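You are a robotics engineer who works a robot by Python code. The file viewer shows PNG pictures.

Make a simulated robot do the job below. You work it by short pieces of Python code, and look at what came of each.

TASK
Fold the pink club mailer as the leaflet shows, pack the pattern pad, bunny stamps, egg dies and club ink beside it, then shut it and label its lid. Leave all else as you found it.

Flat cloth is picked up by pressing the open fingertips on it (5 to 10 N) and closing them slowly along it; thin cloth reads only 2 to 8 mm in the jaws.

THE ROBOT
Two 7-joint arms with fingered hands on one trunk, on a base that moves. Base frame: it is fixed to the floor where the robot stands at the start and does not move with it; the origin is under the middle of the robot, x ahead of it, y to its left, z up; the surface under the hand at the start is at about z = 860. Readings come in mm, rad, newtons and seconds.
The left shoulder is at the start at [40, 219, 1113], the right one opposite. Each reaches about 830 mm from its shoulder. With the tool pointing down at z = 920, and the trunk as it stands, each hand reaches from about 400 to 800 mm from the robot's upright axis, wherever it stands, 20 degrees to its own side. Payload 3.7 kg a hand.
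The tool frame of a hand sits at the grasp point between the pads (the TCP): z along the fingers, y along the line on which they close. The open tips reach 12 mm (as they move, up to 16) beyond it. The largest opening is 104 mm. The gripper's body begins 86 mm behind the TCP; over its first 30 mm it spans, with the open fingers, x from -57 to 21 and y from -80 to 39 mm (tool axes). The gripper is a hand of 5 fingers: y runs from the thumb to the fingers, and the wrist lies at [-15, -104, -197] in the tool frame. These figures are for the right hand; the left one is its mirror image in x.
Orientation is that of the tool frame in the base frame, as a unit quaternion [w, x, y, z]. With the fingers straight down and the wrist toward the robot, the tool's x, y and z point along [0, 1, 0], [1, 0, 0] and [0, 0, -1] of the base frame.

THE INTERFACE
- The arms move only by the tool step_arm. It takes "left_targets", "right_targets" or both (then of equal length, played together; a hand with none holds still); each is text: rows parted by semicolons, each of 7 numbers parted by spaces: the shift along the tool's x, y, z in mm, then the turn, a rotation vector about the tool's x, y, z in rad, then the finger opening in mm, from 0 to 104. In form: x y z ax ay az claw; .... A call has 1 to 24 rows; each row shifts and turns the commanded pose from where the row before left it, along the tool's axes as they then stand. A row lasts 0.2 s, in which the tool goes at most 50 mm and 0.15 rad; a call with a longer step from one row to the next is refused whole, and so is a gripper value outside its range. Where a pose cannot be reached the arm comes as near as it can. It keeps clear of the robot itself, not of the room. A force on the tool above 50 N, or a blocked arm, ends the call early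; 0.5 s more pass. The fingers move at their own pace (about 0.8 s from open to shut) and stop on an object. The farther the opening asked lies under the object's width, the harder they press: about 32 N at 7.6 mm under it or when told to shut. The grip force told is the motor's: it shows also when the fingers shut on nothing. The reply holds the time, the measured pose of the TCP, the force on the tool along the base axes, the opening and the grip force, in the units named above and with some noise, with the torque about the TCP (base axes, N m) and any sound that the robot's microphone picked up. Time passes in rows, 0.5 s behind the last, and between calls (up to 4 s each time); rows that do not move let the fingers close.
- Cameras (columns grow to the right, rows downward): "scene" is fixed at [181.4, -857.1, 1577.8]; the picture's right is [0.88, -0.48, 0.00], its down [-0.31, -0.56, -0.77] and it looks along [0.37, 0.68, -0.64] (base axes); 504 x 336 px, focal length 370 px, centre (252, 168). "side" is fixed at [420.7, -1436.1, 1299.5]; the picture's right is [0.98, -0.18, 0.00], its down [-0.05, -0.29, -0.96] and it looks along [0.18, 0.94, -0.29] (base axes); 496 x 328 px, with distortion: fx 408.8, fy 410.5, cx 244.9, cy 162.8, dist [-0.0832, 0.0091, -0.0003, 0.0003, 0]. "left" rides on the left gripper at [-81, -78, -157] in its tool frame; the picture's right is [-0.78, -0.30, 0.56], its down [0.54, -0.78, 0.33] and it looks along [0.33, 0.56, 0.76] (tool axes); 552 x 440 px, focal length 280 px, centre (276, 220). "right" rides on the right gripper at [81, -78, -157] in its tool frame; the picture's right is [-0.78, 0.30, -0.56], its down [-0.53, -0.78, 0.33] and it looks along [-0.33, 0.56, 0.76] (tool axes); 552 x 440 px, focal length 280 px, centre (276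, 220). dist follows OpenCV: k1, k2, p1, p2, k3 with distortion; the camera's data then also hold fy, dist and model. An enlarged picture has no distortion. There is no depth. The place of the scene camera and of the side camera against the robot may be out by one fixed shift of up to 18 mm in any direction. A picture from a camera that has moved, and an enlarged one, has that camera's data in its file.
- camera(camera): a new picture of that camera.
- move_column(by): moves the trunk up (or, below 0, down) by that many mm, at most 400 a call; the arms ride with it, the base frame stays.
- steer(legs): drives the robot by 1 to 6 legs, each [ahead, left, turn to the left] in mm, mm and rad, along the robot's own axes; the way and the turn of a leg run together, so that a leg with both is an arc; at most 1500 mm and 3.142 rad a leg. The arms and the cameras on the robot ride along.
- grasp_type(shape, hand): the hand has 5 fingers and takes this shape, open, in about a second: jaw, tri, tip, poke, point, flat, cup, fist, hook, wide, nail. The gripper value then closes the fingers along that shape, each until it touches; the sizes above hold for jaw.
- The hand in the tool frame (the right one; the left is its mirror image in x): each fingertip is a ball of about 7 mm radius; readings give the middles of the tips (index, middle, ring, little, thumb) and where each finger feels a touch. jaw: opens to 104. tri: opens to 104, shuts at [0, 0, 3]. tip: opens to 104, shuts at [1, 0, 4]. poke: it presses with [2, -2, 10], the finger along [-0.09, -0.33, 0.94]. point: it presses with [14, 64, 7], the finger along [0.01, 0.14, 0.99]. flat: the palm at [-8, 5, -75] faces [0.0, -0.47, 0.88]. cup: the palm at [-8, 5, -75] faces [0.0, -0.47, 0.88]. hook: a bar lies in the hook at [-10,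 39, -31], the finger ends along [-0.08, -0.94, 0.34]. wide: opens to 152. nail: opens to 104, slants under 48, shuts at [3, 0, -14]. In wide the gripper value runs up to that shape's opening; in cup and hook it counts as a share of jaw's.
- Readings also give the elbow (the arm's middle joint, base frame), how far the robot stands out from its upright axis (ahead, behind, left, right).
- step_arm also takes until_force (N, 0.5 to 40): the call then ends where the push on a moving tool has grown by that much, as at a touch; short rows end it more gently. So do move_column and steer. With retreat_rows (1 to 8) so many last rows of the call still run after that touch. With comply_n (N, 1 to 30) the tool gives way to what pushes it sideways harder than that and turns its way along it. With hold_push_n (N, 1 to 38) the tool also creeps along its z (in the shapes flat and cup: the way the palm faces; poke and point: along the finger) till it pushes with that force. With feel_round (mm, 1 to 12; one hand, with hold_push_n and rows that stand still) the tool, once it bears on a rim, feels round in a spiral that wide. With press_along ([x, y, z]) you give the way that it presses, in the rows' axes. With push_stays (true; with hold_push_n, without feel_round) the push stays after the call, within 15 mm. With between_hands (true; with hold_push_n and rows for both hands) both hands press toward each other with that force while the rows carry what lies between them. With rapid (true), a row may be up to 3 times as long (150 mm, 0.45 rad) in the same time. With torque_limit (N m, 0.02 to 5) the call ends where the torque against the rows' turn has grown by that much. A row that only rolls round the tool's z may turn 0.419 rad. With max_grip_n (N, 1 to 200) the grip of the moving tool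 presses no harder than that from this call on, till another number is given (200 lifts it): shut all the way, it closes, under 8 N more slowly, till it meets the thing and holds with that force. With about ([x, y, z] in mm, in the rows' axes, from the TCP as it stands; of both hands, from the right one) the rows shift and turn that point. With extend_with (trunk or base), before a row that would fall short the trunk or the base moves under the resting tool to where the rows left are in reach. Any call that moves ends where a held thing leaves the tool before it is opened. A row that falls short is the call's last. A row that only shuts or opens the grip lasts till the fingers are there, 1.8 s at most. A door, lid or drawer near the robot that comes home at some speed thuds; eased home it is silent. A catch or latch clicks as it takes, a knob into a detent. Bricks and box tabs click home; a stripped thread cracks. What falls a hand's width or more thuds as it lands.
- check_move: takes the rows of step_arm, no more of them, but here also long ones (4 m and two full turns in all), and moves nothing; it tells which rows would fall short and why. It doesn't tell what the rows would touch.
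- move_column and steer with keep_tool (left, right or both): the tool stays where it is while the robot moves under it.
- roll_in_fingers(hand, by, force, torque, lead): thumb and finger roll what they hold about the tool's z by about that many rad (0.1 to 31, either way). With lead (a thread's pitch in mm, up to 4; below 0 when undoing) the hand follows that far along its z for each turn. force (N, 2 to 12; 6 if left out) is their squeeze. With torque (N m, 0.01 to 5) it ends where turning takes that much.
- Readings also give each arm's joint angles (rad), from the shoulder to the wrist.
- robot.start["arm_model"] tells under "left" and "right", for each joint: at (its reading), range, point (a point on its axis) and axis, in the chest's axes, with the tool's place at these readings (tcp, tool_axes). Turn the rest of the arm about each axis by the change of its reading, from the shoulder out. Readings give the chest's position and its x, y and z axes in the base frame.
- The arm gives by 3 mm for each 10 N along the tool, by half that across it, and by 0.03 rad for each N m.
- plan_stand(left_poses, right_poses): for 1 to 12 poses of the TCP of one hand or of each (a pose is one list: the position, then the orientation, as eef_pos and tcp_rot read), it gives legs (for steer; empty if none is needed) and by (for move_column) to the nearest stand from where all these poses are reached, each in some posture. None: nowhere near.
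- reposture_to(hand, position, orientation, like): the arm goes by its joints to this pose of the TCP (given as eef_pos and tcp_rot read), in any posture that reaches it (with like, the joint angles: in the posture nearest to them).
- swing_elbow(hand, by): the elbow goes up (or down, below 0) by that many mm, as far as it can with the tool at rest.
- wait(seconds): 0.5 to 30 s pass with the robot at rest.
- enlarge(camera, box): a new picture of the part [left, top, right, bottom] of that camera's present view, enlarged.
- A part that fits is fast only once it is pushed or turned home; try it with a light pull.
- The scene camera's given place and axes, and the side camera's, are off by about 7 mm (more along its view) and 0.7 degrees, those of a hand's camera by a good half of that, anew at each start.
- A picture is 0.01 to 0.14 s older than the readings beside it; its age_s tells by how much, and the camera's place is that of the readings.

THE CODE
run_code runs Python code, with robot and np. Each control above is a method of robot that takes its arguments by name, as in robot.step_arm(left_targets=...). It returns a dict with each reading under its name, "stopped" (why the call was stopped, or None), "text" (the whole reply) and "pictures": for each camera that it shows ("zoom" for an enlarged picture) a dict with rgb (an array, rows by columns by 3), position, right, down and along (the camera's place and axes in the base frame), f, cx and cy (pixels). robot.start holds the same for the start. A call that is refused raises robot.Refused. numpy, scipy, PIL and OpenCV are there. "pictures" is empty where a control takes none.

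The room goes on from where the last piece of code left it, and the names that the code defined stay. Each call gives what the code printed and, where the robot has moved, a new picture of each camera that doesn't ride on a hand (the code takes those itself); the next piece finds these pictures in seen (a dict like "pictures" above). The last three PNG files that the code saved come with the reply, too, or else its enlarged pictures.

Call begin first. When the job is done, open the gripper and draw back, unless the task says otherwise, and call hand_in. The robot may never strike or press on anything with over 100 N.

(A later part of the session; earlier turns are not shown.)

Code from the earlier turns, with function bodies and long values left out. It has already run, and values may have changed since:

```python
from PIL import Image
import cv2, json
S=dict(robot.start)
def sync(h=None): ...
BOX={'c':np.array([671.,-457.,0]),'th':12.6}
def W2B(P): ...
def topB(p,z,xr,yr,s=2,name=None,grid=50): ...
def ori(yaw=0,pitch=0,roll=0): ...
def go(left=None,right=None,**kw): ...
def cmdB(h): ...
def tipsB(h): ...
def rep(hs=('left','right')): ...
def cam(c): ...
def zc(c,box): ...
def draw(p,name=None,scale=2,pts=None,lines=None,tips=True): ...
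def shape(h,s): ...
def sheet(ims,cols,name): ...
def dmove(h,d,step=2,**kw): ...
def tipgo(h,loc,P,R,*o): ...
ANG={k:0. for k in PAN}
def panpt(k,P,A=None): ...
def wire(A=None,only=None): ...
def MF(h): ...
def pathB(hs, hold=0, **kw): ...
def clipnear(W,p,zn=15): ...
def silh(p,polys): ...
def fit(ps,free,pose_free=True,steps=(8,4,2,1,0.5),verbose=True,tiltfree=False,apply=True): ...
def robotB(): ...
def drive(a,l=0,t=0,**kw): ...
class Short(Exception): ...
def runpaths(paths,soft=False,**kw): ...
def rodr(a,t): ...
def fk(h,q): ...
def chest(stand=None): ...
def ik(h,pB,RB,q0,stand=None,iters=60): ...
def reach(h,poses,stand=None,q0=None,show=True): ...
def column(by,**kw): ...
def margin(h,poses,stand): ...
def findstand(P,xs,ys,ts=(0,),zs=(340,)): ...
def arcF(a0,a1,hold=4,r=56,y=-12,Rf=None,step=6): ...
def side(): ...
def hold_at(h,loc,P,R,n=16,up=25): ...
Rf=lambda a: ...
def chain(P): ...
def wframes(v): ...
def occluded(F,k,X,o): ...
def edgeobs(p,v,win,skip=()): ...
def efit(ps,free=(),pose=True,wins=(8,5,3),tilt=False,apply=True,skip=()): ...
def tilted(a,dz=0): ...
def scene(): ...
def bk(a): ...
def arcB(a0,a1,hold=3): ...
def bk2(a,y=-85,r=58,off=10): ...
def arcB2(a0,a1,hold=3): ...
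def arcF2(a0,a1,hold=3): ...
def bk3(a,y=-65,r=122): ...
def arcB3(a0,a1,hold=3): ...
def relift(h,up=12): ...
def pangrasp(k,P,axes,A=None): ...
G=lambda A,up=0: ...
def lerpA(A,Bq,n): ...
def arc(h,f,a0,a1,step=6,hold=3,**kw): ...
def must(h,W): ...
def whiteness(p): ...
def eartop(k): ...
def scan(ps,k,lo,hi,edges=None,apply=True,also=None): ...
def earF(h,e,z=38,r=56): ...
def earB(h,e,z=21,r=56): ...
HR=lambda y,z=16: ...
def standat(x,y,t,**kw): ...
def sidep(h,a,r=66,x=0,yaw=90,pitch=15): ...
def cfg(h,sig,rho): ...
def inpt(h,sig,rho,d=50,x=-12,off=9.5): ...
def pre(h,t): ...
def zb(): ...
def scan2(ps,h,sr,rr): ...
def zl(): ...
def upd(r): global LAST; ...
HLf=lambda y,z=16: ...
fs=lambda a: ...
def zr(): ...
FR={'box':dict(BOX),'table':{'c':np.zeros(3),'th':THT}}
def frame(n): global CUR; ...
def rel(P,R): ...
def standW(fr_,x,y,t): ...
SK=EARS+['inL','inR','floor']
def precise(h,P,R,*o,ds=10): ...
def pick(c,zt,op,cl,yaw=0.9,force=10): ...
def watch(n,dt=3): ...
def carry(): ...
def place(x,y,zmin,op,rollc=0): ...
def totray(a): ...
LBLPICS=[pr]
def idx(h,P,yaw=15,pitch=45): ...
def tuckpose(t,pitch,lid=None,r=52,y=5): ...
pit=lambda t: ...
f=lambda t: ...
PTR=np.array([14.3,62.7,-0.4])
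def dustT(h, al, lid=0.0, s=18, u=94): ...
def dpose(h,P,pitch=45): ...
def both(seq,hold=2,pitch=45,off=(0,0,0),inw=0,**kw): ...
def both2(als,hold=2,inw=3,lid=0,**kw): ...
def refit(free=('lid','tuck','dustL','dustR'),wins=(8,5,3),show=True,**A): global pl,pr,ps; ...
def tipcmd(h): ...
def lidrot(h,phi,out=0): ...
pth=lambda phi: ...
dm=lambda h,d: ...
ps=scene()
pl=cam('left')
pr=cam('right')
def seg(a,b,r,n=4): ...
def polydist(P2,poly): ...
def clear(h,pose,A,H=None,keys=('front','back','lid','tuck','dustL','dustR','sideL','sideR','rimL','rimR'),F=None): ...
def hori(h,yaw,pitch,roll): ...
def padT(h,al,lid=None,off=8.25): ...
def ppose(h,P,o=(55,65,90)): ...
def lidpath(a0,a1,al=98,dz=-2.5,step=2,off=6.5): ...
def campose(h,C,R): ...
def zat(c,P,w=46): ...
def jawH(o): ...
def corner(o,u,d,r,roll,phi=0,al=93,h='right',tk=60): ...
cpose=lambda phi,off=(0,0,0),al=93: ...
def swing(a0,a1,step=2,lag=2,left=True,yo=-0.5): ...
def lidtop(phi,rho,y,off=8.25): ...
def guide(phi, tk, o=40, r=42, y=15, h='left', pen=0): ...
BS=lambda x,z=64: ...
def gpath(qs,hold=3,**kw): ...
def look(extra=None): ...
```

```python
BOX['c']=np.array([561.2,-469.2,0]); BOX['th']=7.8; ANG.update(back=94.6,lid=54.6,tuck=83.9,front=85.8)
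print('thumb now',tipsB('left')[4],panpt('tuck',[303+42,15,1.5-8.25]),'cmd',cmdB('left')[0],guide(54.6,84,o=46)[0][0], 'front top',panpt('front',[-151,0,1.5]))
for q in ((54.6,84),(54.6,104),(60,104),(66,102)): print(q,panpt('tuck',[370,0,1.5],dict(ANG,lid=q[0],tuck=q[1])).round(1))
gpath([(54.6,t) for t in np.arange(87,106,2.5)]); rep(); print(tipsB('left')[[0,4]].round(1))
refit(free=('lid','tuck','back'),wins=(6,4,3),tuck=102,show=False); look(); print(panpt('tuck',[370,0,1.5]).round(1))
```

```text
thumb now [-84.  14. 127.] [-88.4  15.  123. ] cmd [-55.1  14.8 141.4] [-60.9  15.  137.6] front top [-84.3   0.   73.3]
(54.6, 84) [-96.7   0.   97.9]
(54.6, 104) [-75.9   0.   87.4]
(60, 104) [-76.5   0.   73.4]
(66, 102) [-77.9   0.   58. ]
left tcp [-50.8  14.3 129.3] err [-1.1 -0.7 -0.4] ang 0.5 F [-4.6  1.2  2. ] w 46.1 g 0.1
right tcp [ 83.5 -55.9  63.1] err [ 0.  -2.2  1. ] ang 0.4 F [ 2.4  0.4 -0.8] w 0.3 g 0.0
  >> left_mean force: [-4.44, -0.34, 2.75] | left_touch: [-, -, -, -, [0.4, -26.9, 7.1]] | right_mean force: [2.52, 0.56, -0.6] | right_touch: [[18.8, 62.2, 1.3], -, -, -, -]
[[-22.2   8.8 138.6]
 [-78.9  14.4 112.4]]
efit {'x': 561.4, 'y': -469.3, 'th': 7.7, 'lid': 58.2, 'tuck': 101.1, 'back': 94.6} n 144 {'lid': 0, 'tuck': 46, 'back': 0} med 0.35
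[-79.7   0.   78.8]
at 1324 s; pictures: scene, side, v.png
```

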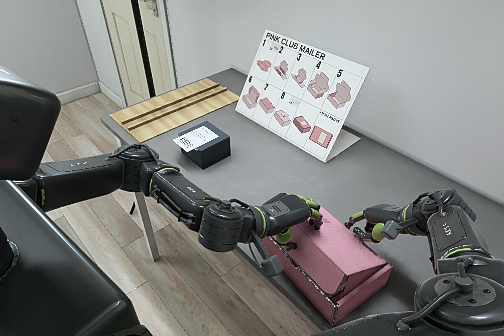

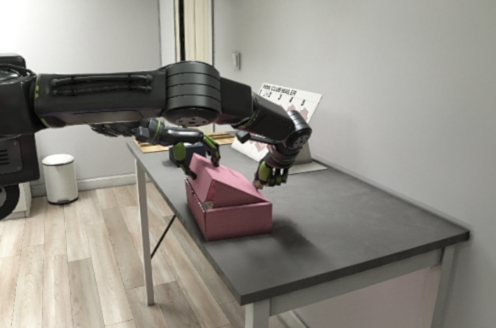

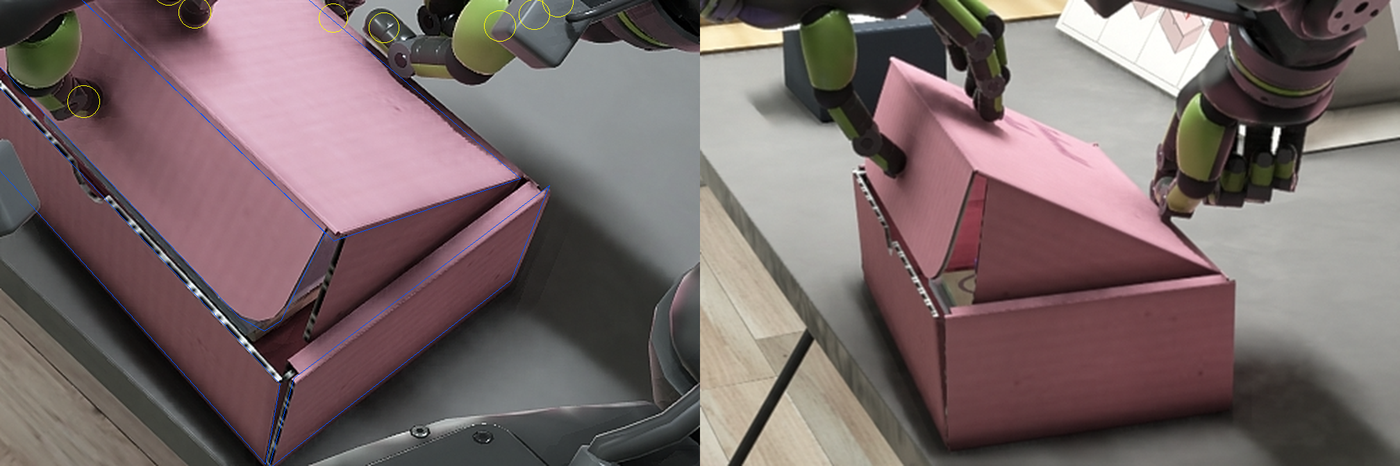

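```python
gpath([(54.8,106),(55.5,107),(56.5,107),(57.5,107),(58.5,106.5),(59.5,106),(60.5,105.5),(61.5,105)]); rep(); print(tipsB('left')[[0,4]].round(1))
refit(free=('lid','tuck','front'),wins=(6,4,3),lid=64,show=False); look(); print(panpt('tuck',[370,0,1.5]).round(1))
```

```text
left tcp [-56.   14.6 114. ] err [-0.9 -0.4 -0.3] ang 0.2 F [-2.3 -1.5  1.7] w 45.6 g 0.0
right tcp [ 83.1 -55.3  62.9] err [-0.3 -1.8  0.8] ang 0.3 F [ 2.9  0.5 -0.4] w 96.0 g 0.1
  >> left_mean force: [-2.93, -0.86, 1.86] | left_touch: [-, -, -, -, [-0.2, -25.8, 7.1]] | right_mean force: [3.1, 0.46, -0.12] | right_touch: [[18.8, 62.3, 1.3], -, -, -, -]
[[-28.7   9.2 126.8]
 [-80.5  14.   93.4]]
efit {'x': 564.1, 'y': -468.2, 'th': 7.9, 'lid': 63.7, 'tuck': 95.8, 'front': 84.1} n 92 {'lid': 0, 'tuck': 12, 'front': 47} med 0.49
[-85.5   0.   65.6]
at 1326 s; pictures: scene, side, v.png
```

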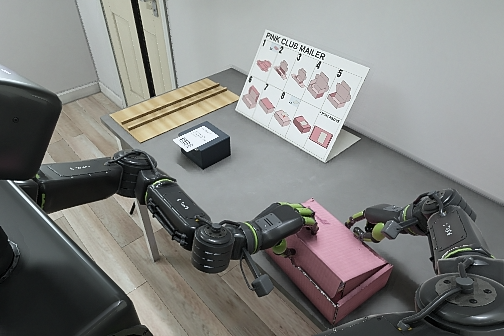

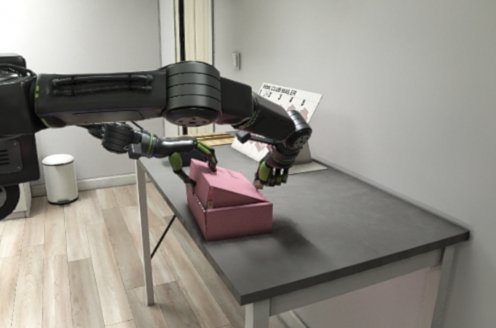

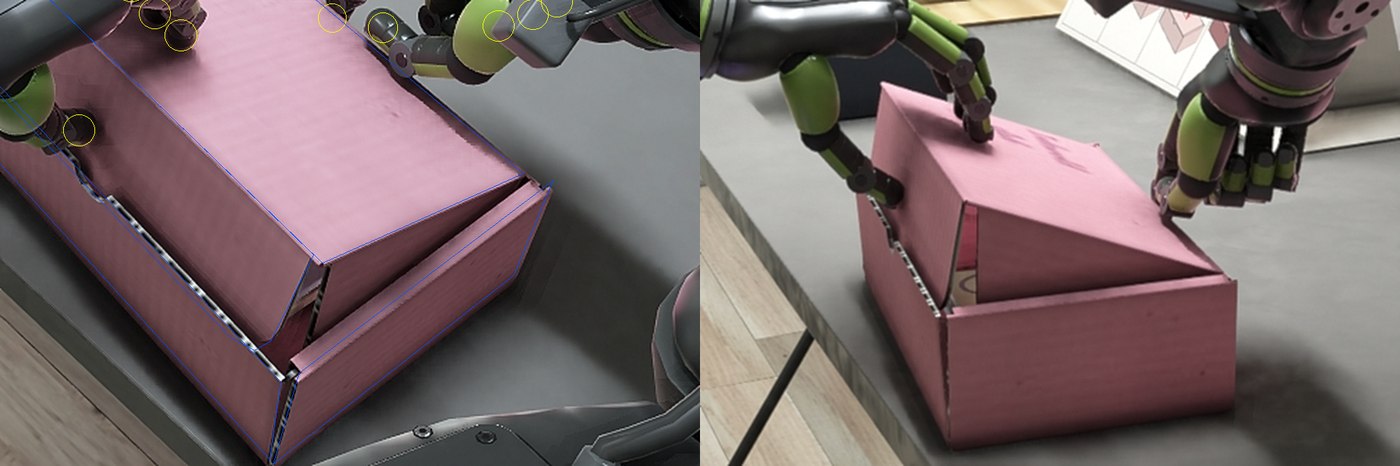

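```python
BOX['c']=np.array([561.6,-469.2,0]); BOX['th']=7.8; ANG.update(back=94.6,front=85,lid=63.7,tuck=101)
sync()
IL=np.array(S['left_fingertips'][0]); TL=np.array(S['left_fingertips'][4]); print(IL,TL)
p,R=cmdB('left'); pit0=np.degrees(np.arctan2(R[2,1],R[0,1])); print(pit0)
def ontop(absl,rho,pitch,y=9): return tipgo('left',IL,panpt('lid',[152+rho,y,1.5-8.25],dict(ANG,lid=absl-4.6)),ori(0,pitch,0))
Tn=p+R@TL; print(Tn,p+R@IL,ontop(68.5,113,29)[0]+ontop(68.5,113,29)[1]@IL, ontop(68.5,113,29)[0]+ontop(68.5,113,29)[1]@TL)
go(left=tipgo('left',TL,Tn,ori(0,pit0-5,0)),da=0.025,hold=2); rep('left')
pr0=cmdB('right')
seq=[(69.5,114,26),(70.3,115,23),(71,116,20),(72,117,17),(73,118,14),(74,119,12)]
pathB({'left':[ontop(*q) for q in seq],'right':[(pr0[0]+[d,0,0],pr0[1]) for d in (1,2,3,4,5,6)]},hold=3); rep(); print(tipsB('left')[[0,4]].round(1))
refit(free=('front',),wins=(5,4,3),lid=69,show=False); look()
```

```text
[-5.4 29.8  4.5] [ -0.5 -31.8   3.6]
33.705115285535626
[-80.7  14.1  93.4] [-29.    9.2 126.8] [-29.    9.  123.4] [-83.3  13.9  94.3]
left tcp [-54.1  14.4 112.3] err [ 0.5 -0.2  0.5] ang 0.3 F [-3.1 -1.6  0.8] w 46.3 g 0.1
  >> left_mean force: [-2.65, -0.83, 0.96] | left_touch: [-, -, -, -, [0.5, -26.9, 7.2]] | right_mean force: [2.94, 0.29, -0.76] | right_touch: [[19.9, 61.6, 1.0], -, -, -, -]
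left tcp [-67.6  14.5 114.6] err [1.5 0.1 1.4] ang 0.3 F [2.  1.4 2.8] w 46.3 g 0.1
right tcp [ 88.3 -55.5  62.7] err [-0.5  0.1 -0.2] ang 0.6 F [0.7 0.6 0.8] w 96.0 g 0.1
  >> left_mean force: [1.71, 1.42, 2.59] | left_touch: [-, [9.8, 28.8, 12.4], -, -, -] | right_mean force: [-0.2, 0.14, -0.14]
[[-37.5   9.1 116.4]
 [-97.6  14.9 104.8]]
efit {'x': 557.5, 'y': -470.8, 'th': 8.3, 'front': 86.6} n 88 {'front': 45} med 0.53
at 1330 s; pictures: scene, side, v.png
```

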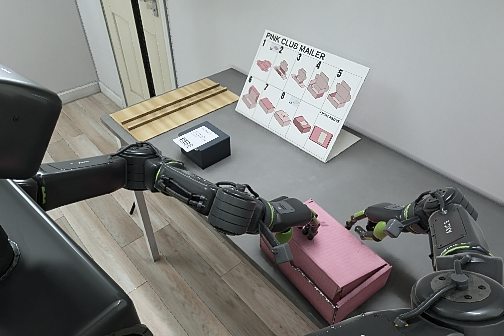

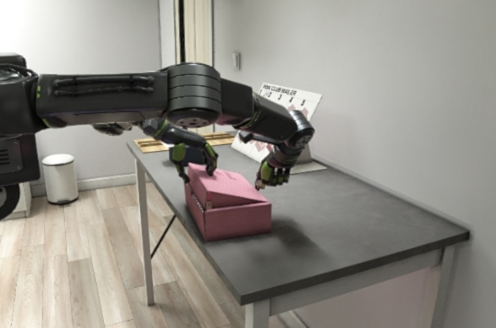

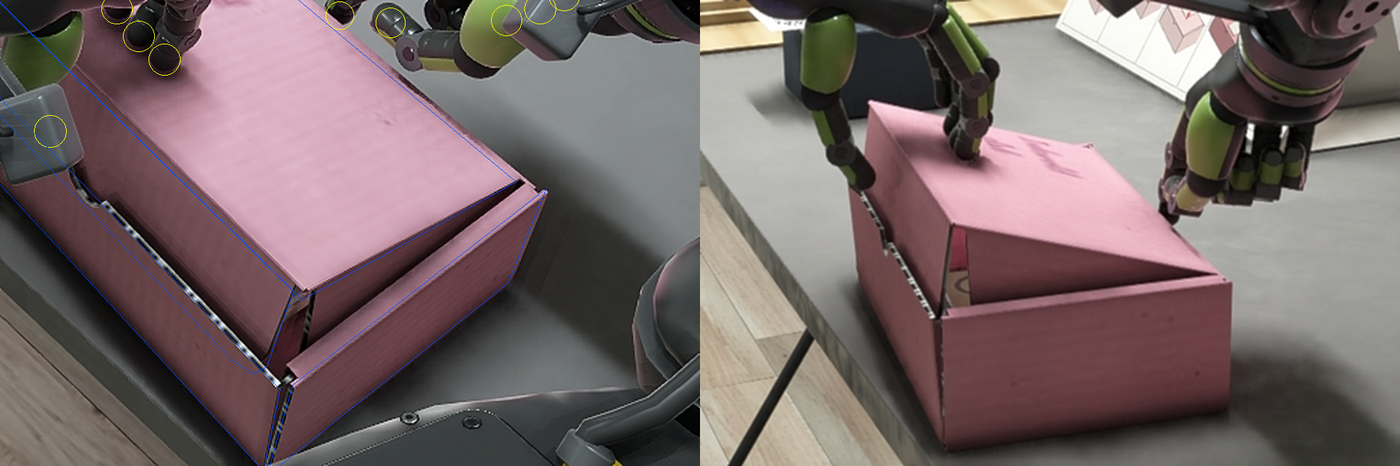

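```python
go(right=dm('right',[10,0,0]),ds=5); go(right=dm('right',[0,-60,70]),ds=15); go(right=([-40,-260,170],ori(35,45,0)),ds=25)
sync('left'); p,R=cmdB('left'); I0=p+R@IL; print(I0)
for z in (105,96,90,86,83):
    r=go(left=tipgo('left',IL,[I0[0]-3*(116-z)/33,I0[1],z],ori(0,np.interp(z,[96,116],[6,12]),0)),ds=2,hold=2,until_force=9); print(z,tipsB('left')[0].round(1),MF('left').round(1),LAST.get('left_touch'))
    if r['stopped']: break
refit(free=('front',),wins=(5,4,3),lid=85,tuck=90,show=False); look()
```

```text
[-33.3  11.6 116.1]
105 [-35.1   9.2 103.9] [-0.  -0.   2.8] [None, [11.3, 27.9, 12.2], None, None, None]
96 [-34.7  11.6  94.9] [0.3 0.8 2.5] [None, [8.6, 29.2, 11.7], None, None, None]
90 [-35.7  11.1  87.8] [0.2 0.5 2.2] [None, [7.2, 28.7, 11.4], None, None, None]
86 [-37.1   8.9  84.8] [ 0.1 -0.8  1.8] [None, [7.6, 29.9, 12.8], None, None, None]
83 [-38.1  10.4  81.9] [ 0.4 -0.1  2.3] [None, [7.7, 28.6, 12.0], None, None, None]
efit {'x': 554.9, 'y': -471.6, 'th': 8.4, 'front': 88.0} n 99 {'front': 32} med 0.64
at 1341 s; pictures: scene, side, v.png
```

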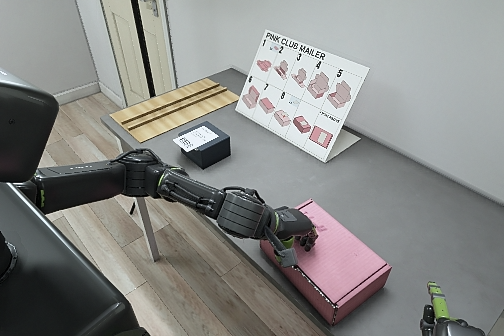

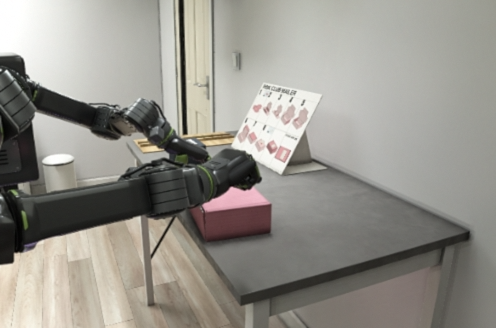

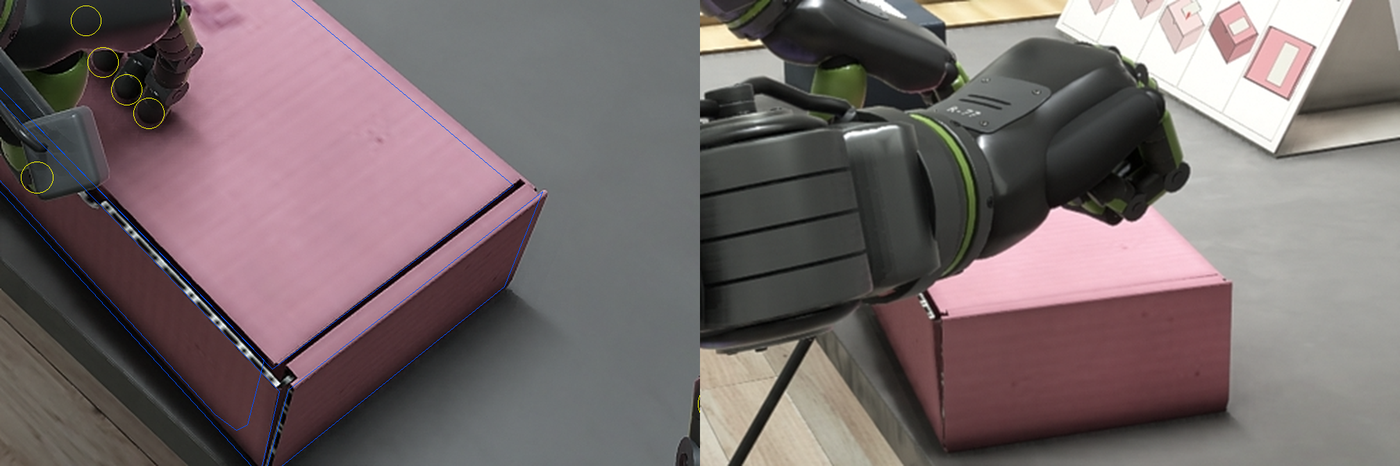

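```python
for i in range(7):
    r=dmove('left',[0,0,-1.2],step=1.2,hold=2); F=MF('left'); print(tipsB('left')[0].round(1),F.round(1),LAST.get('left_touch'))
    if F[2]>7: break
look()
```

```text
[-34.2   9.3  82. ] [ 0.4 -0.   1.9] [None, [8.3, 29.3, 12.2], None, None, None]
[-34.5  11.5  80.5] [0.5 0.2 2.6] [None, [8.6, 29.1, 12.3], None, None, None]
[-34.1  11.   80.3] [ 0.4 -0.4  4. ] [None, [8.1, 27.9, 12.2], None, None, None]
[-34.2  10.7  80.3] [-0.6  0.4  6.5] [[-9.7, 31.0, 11.8], [8.5, 28.6, 11.9], None, None, None]
[-32.7   9.7  80.9] [-1.3  0.7  7.8] [[-9.9, 31.9, 11.7], [9.1, 29.8, 12.0], None, None, None]
at 1346 s; pictures: scene, side, v.png
```

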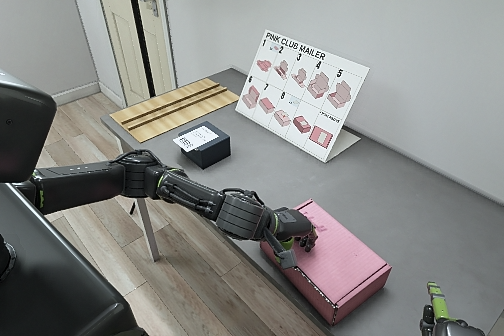

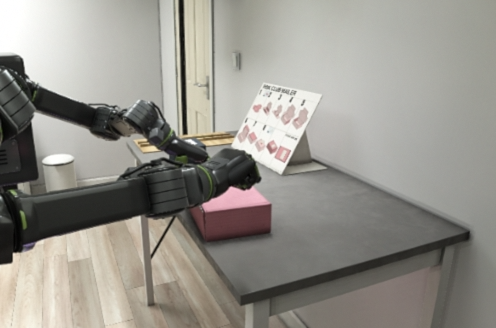

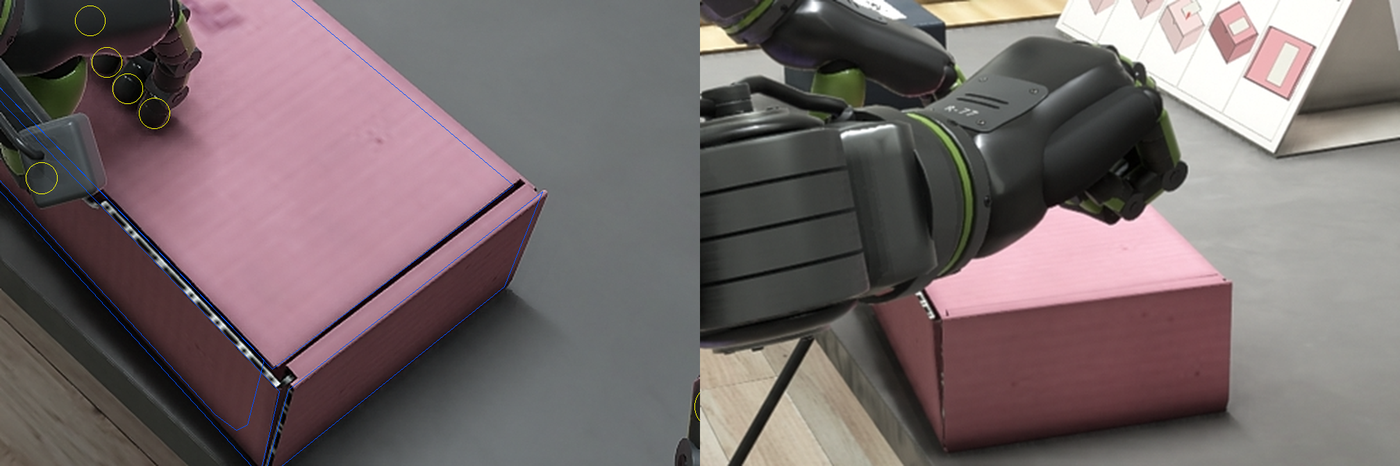

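```python
dmove('left',[0,0,1.5],step=1.5,hold=1)
upd(robot.wait(seconds=20)); print(MF('left').round(1))
for i in range(8):
    r=dmove('left',[0,0,2],step=1,hold=2); F=MF('left'); t_=LAST.get('left_touch'); print(tipsB('left')[0].round(1),F.round(1),t_)
    if not (t_ and any(t_)): break
look()
```

```text
[ 0.5 -0.1  5.3]
[-34.5  10.1  79.9] [ 0.  -1.1  2.4] [None, [7.8, 29.0, 12.0], None, None, None]
[-33.8  10.3  81.2] [ 0.5 -0.2  0.4] None
at 1369 s; pictures: scene, side, v.png
```

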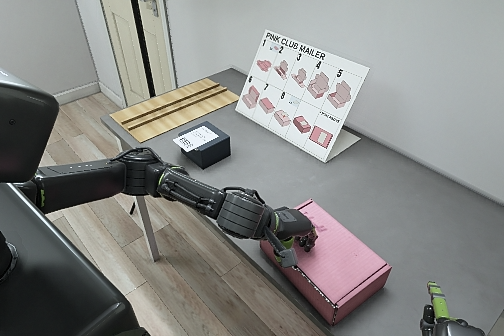

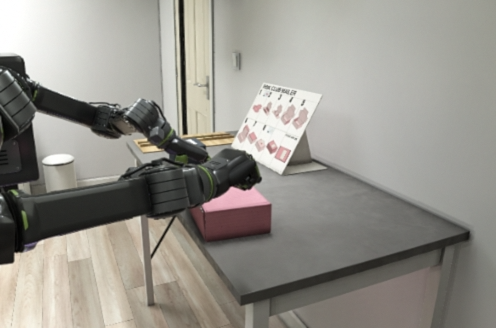

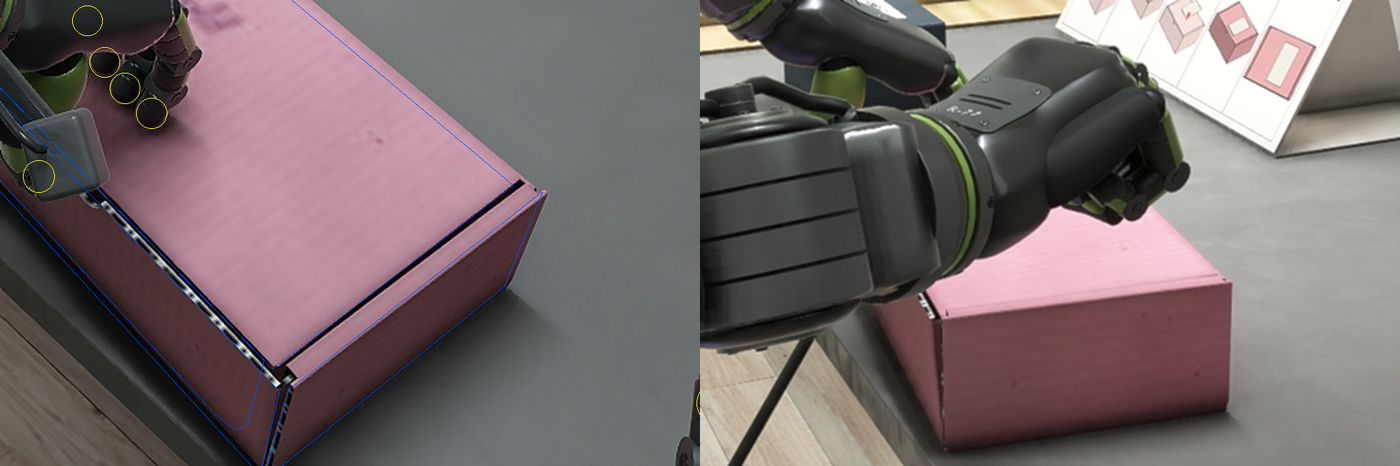

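```python
dmove('left',[0,0,10],step=2,hold=2); dmove('left',[-5,0,50],step=10)
go(left=([-90,250,190],ori(-25,35,0)),right=([-60,-270,190],ori(30,35,0)),ds=25)
s0=zc('scene',[250,190,400,330]); upd(robot.wait(seconds=25)); s1=zc('scene',[250,190,400,330])
ANG.update(back=90,lid=90,tuck=88,front=86,dustL=88,dustR=88)
refit(free=('front','lid'),wins=(6,4,3),show=False)
lf=zc('scene',[282,104,354,158]); 
sheet([draw(s0,tips=False),draw(s1,lines=wire(only=['lid','front','sideR','rimL','rimR']),tips=False),draw(pl,lines=wire(only=['lid','front','sideL','rimL','rimR'])),draw(pr,lines=wire(only=['lid','front','sideR','rimL','rimR']))],2,'v.png')
draw(lf,'lf.png',scale=2.5,tips=False)
```

```text
efit {'x': 557.1, 'y': -470.6, 'th': 7.9, 'front': 86.7, 'lid': 85.9} n 110 {'front': 42, 'lid': 0} med 0.51
at 1399 s; pictures: scene, side, v.png, lf.png
```

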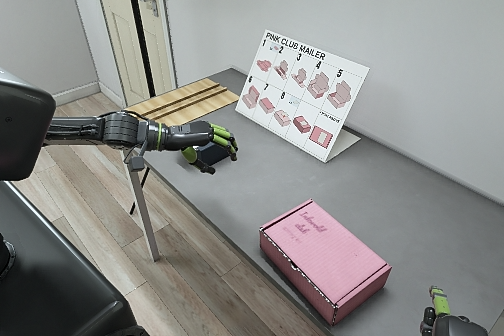

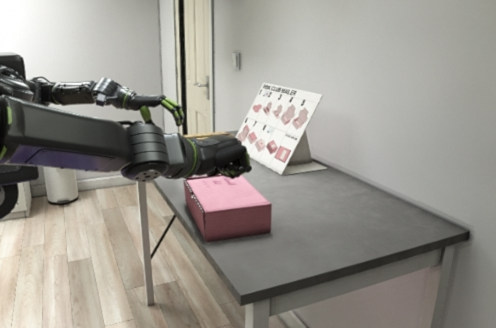

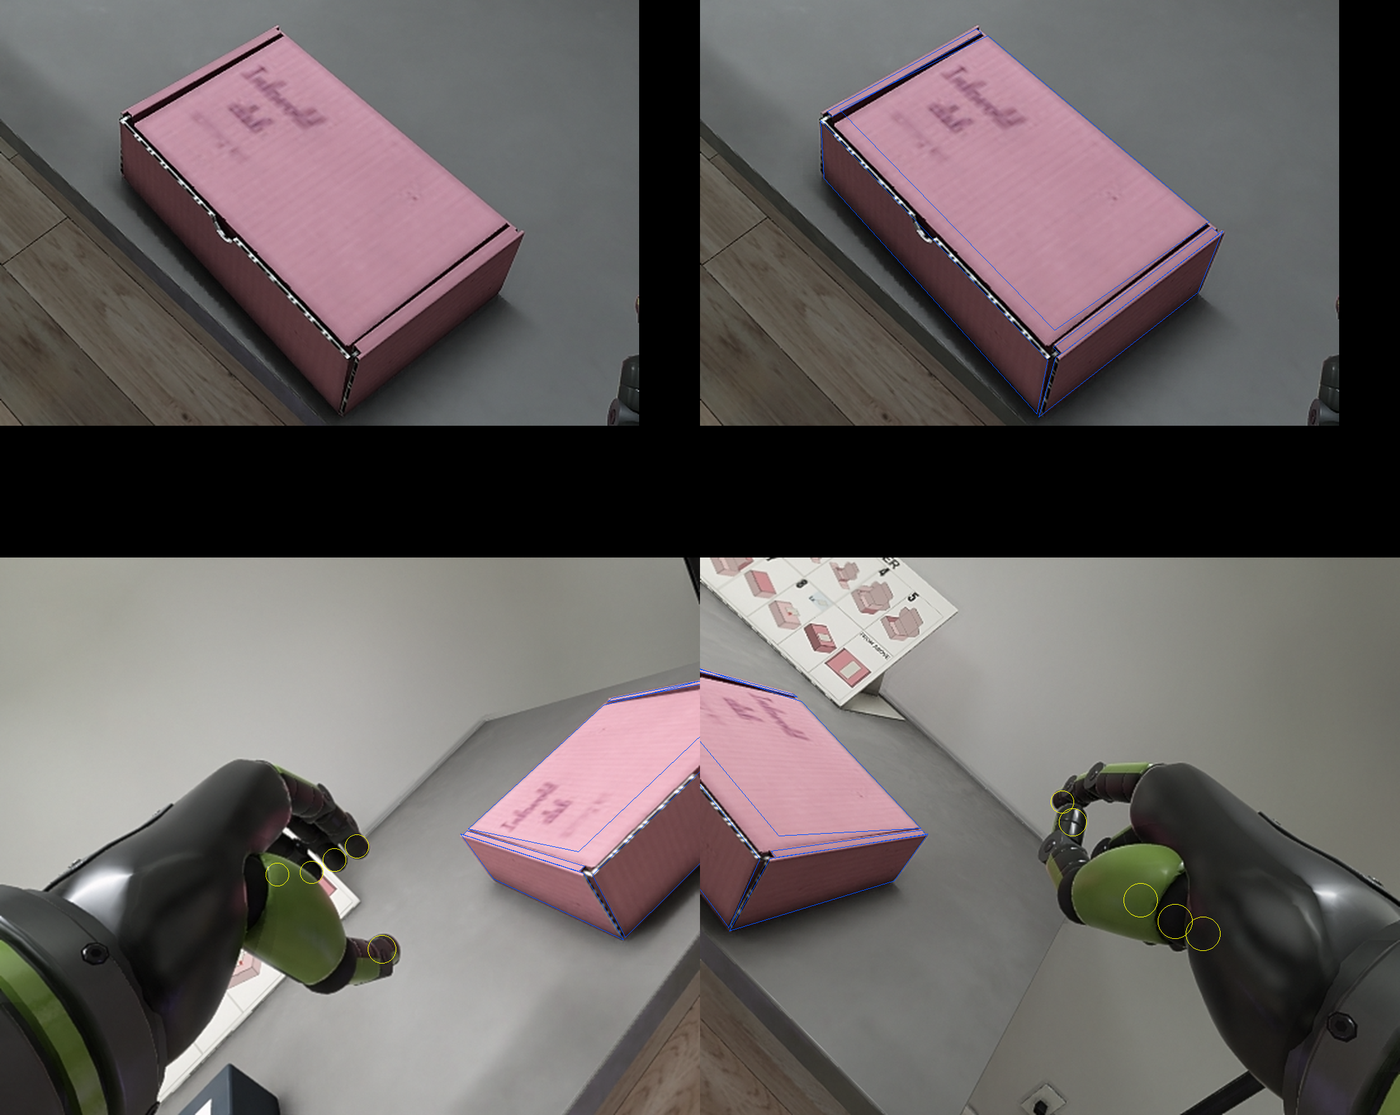

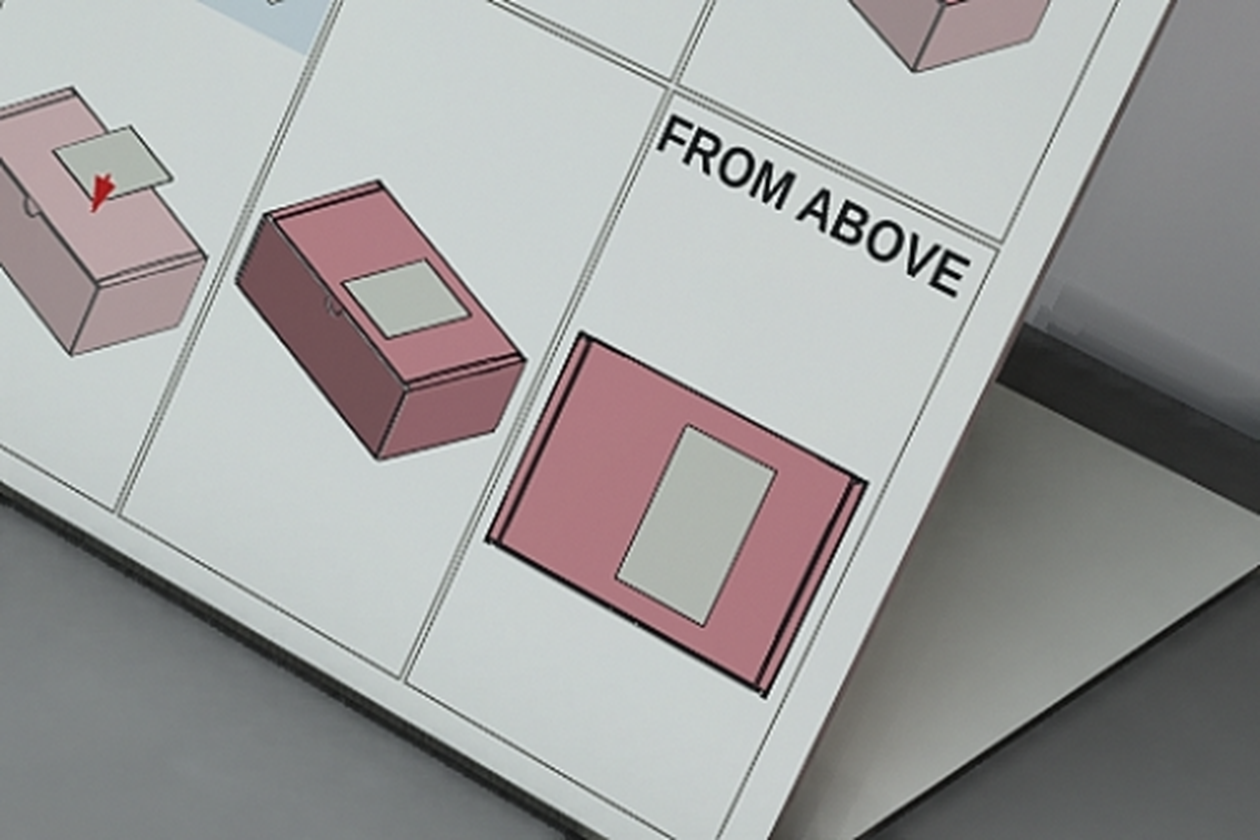

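```python
ANG['lid']=91
Hm=cv2.getPerspectiveTransform(np.float32([(582,331),(868,482),(766,697),(486,540)]),np.float32([(81,122),(81,-122),(-81,-122),(-81,122)]))
Lc=cv2.perspectiveTransform(np.float32([[(687,424),(777,471),(704,627),(615,577)]]),Hm)[0]; print(Lc.round(1),Lc.mean(0))
im=np.array(Image.open('lf.png')); Sx=np.array([[0,-4,560],[-4,0,400],[0,0,1.]])
Image.fromarray(cv2.warpPerspective(im,Sx@Hm,(1120,800),flags=cv2.INTER_CUBIC)).save('lf2.png')
frame('table'); print(robotB(), W2B(FR['box']['c']))
sheet([topB(p,77,(350,580),(-170,20),s=3.5,grid=20) for p in LBLPICS],2,'v.png'); frame('box')
```

```text
[[ 58.1  18.4]
 [ 58.6 -57.9]
 [-59.7 -58.2]
 [-59.4  18.9]] [ -0.6 -19.7]
[-100.6 -537.1    8.3] [ 432.9 -586.9 -860. ]
at 1399 s; pictures: lf2.png, v.png
```

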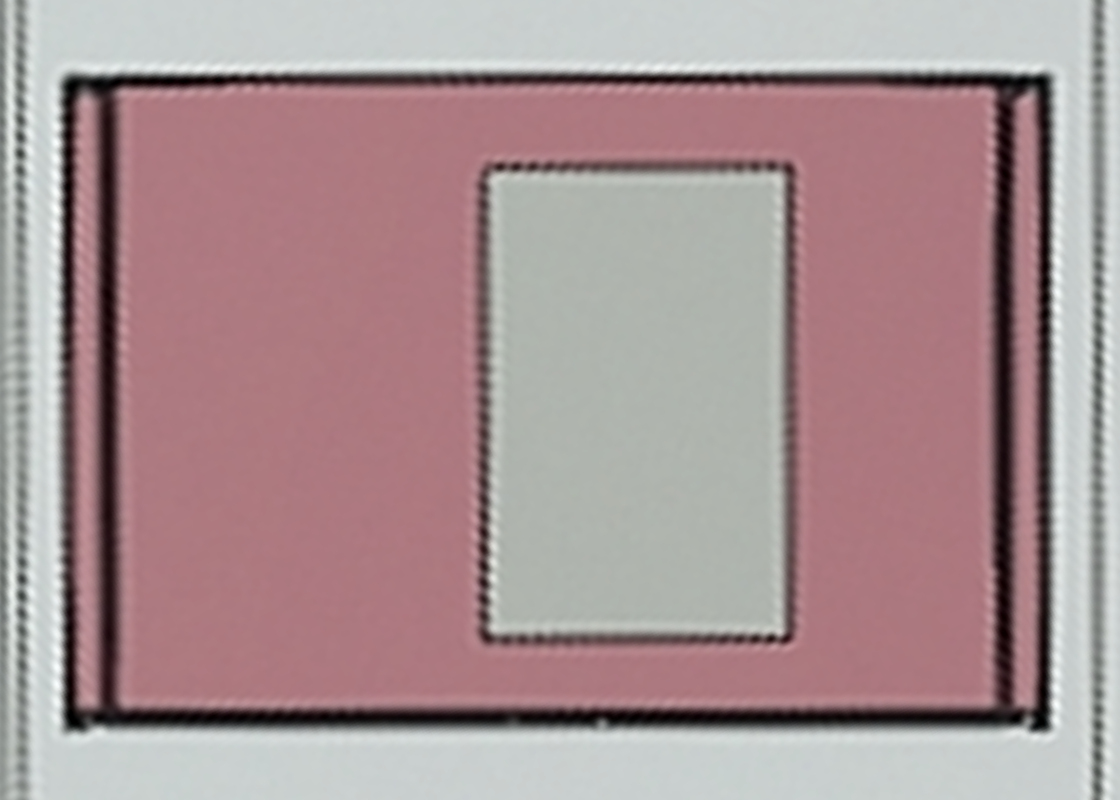

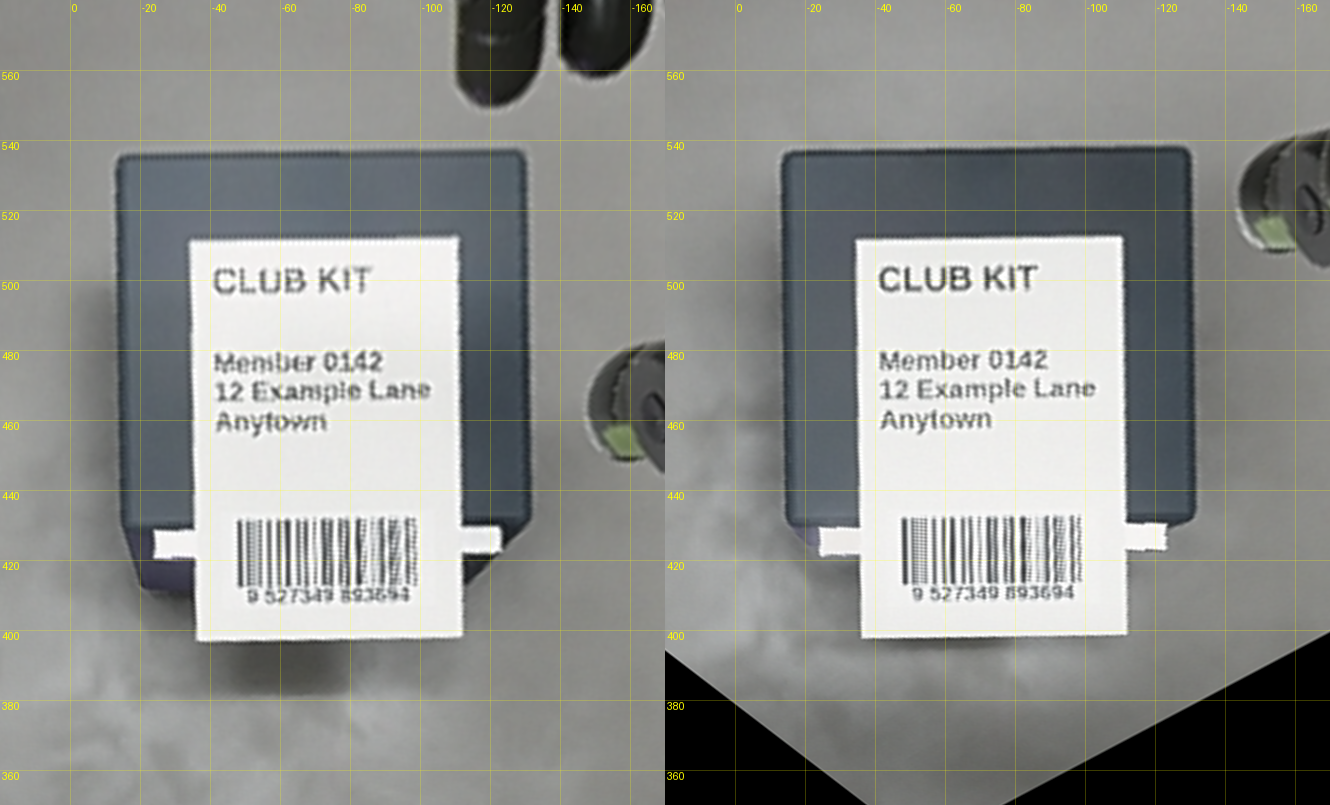

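```python
BOXFIX=dict(c=BOX['c'].copy(),th=BOX['th'])
go(left=([-170,230,200],ori(-10,35,0)),right=([-130,-240,200],ori(25,35,0)),ds=25)
frame('table')
LP=[(np.array([407,-73,77.]),ori(0.8,80,0)),(np.array([350,-73,85.]),ori(0.8,80,0)),(np.array([330,-73,140.]),ori(0.8,65,0))]
best=findstand({'left':LP},[-300,-260,-220,-180],[-300,-250,-200,-150],ts=(0,),zs=(335,))
print(robotB()); rep()
```

```text
STOPPED: None ['left hand out of reach, approached as far as the arm can: row 3 (row 3: joint 4 at its end (1 is at the shoulder); short by 6.0 mm and 0.017 rad)', 'right hand out of reach, approached as far as the arm can: row 3 (row 3: joint 4 at its end (1 is at the shoulder); short by 9.0 mm and 0.017 rad)']
Traceback (most recent call last):
  File "code173", line 2, in <module>
    go(left=([-170,230,200],ori(-10,35,0)),right=([-130,-240,200],ori(25,35,0)),ds=25)
    ~~^^^^^^^^^^^^^^^^^^^^^^^^^^^^^^^^^^^^^^^^^^^^^^^^^^^^^^^^^^^^^^^^^^^^^^^^^^^^^^^^
  File "code8", line 6, in go
    def go(left=None,right=None,**kw): return gow(toW(left),toW(right),**kw)
                                              ~~~^^^^^^^^^^^^^^^^^^^^^^^^^^^
  File "code5", line 55, in gow
    return runpaths(paths,**kw)
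  File "code34", line 6, in runpaths
    if r.get('bad') and not soft and not ('as much as was asked' in str(r['stopped'])): raise Short(str(r['stopped']))
                                                                                        ^^^^^^^^^^^^^^^^^^^^^^^^^^^^^^
Short: None
at 1401 s; pictures: scene, side
```

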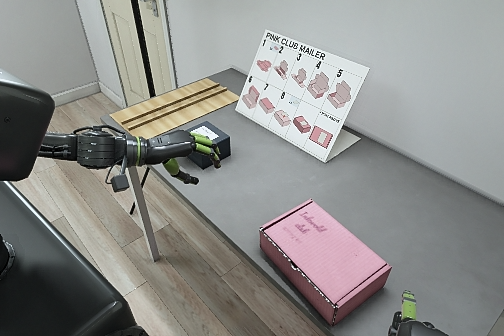

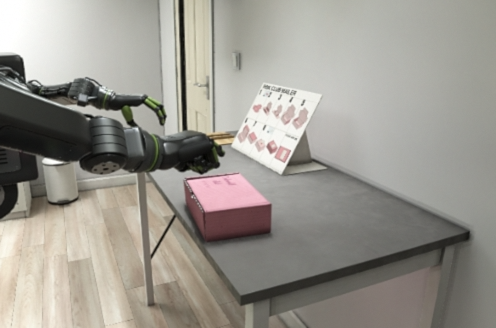

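```python
sync(); frame('table')
LP=[(np.array([407,-73,77.]),ori(0.8,80,0)),(np.array([350,-73,85.]),ori(0.8,80,0)),(np.array([330,-73,140.]),ori(0.8,65,0))]
best=findstand({'left':LP},[-340,-300,-260,-220],[-300,-250,-200,-150],ts=(0,),zs=(335,))
print(robotB()); rep()
standat(-290,-537,0); rep()
```

```text
[(np.float64(0.53), -220, -250, 0, 335), (np.float64(0.53), -220, -300, 0, 335), (np.float64(0.52), -220, -200, 0, 335), (np.float64(0.49), -220, -150, 0, 335), (np.float64(0.46), -260, -300, 0, 335), (np.float64(0.45), -260, -250, 0, 335)]
[-100.6 -537.1    8.3]
left tcp [ 310.7 -338.1  193.9] err [0. 0. 0.] ang 0.0 F [0.8 0.8 0.8] w 46.5 g 0.1
right tcp [ 303.3 -826.5  196. ] err [0. 0. 0.] ang 0.0 F [-0.2 -0.3  0.6] w 96.0 g 0.0
  >> left hand out of reach, approached as far as the arm can: row 3 (row 3: joint 4 at its end (1 is at the shoulder); short by 6.0 mm and 0.017 rad) | right hand out of reach, approached as far as the arm can: row 3 (row 3: joint 4 at its end (1 is at the shoulder); short by 9.0 mm and 0.017 rad)
robot [-290.5 -533.3   -0.2]
left tcp [ 143.4 -400.6  195.1] err [0. 0. 0.] ang 0.0 F [ 0.4 -1.3 -0.2] w 46.5 g 0.1
right tcp [  66.3 -880.2  196. ] err [0. 0. 0.] ang 0.0 F [ 1.3 -0.3  0.5] w 96.0 g 0.0
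at 1404 s; pictures: scene, side
```

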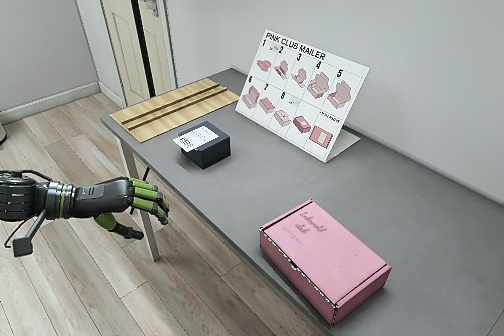

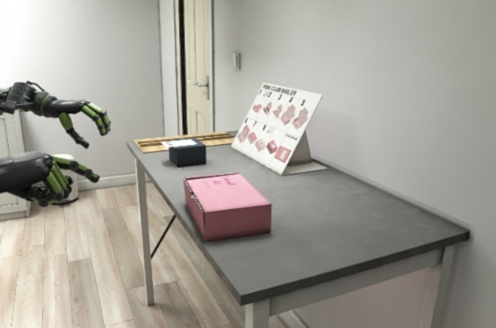

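```python
go(left=rel([500,170,190],ori(0,45,0)),right=rel([500,-220,200],ori(20,35,0)),ds=25)
standat(-205,-215,0)
shape('left','tri')
go(left=([310,-73,120],ori(0.8,75,0),36),right=([400,-290,150],ori(45,45,0)),ds=20); go(left=([345,-73,82],ori(0.8,80,0),36),ds=10,hold=2); rep(); sync()
pl=cam('left'); pr=cam('right')
a=zat('left',[430,-73,77],90); b=zat('right',[440,-73,70],80); c=zc('scene',[160,112,244,175])
LW=[[(398,-35.5,77),(512.5,-34,77),(513,-110.5,77),(398.7,-112,77),(398,-35.5,77)]]
sheet([draw(p,lines=LW) for p in (a,b,c,pl)],2,'v.png')
```

```text
robot [-203.5 -215.1   -0.2]
left tcp [343.3 -75.3  82.8] err [-1.7 -2.3  0.8] ang 0.1 F [0.7 0.3 0.3] w 37.2 g 0.1
right tcp [ 401.1 -288.9  150.1] err [1.1 1.1 0.1] ang 0.3 F [ 0.6  0.5 -0.9] w 96.0 g 0.2
  >> left_mean force: [-0.82, -0.33, -0.09] | right_mean force: [0.21, 0.05, -0.45]
at 1414 s; pictures: scene, side, v.png
```

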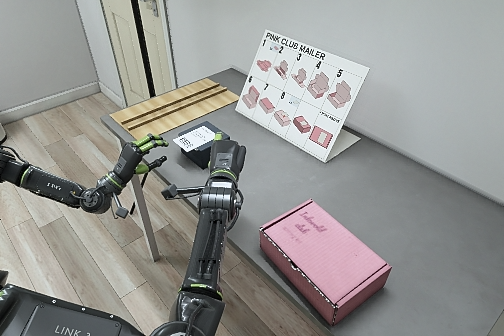

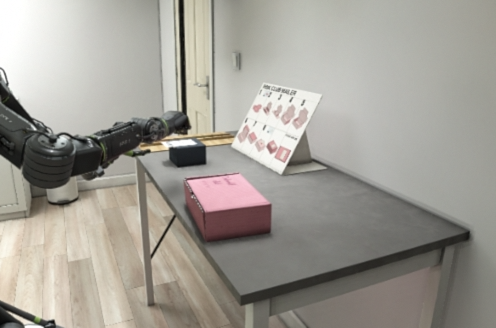

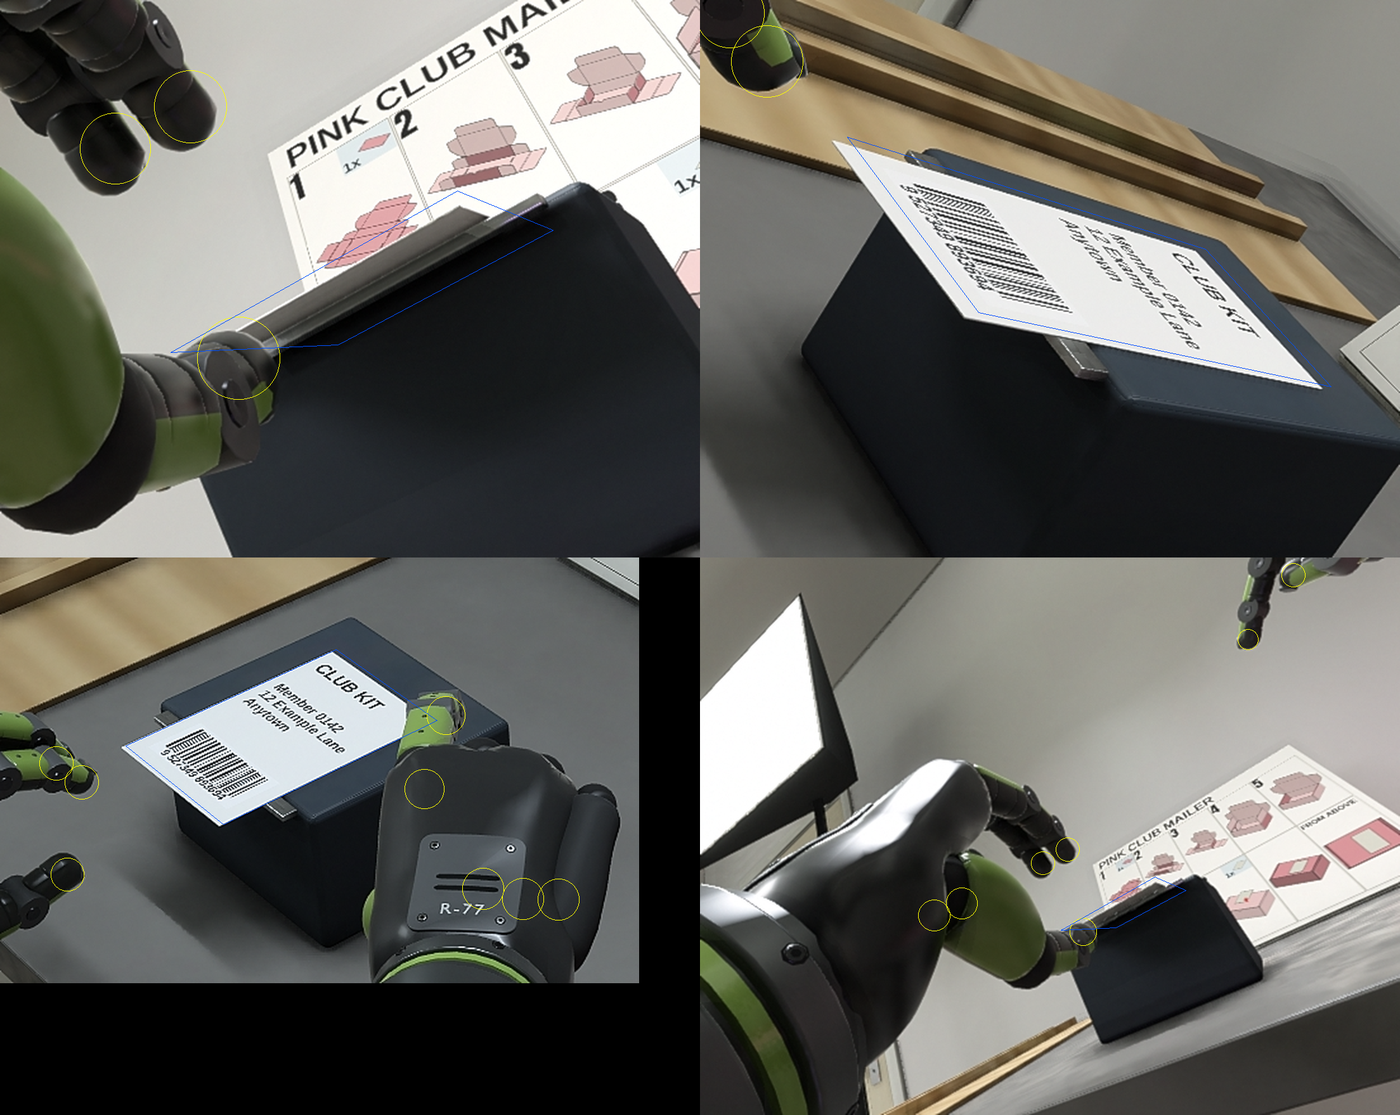

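```python
k=552/700
def T3(obs):
    A=np.zeros((3,3)); B=np.zeros(3); rays=[]
    for p,(u,v) in obs:
        d=p['along']+p['right']*(u-p['cx'])/p['f']+p['down']*(v-p['cy'])/p['f']; d=d/np.linalg.norm(d); M=np.eye(3)-np.outer(d,d); A+=M; B+=M@p['position']; rays.append((M,p['position']))
    X=np.linalg.solve(A,B); return W2B(X).round(1),[round(float(np.linalg.norm(M@(X-o))),1) for M,o in rays]
K=lambda u,v:(u*k,v*k)
print('near right',T3([(a,K(459,207)),(b,K(266,318)),(c,K(221,269))]))
print('near left',T3([(b,K(133,141)),(c,K(122,190))]))
print('far left',T3([(b,K(505,247)),(c,K(332,94))]))
sheet([topB(p,74,(380,530),(-140,0),s=5,grid=10) for p in (b,c,LBLPICS[1])],3,'v.png')
```

```text
near right (array([ 398.5, -110.1,   74.3]), [0.5, 0.4, 0.7])
near left (array([399.2, -29.2,  72.2]), [0.0, 0.0])
far left (array([508.2, -37.5,  79.6]), [0.3, 0.3])
at 1414 s; pictures: v.png
```

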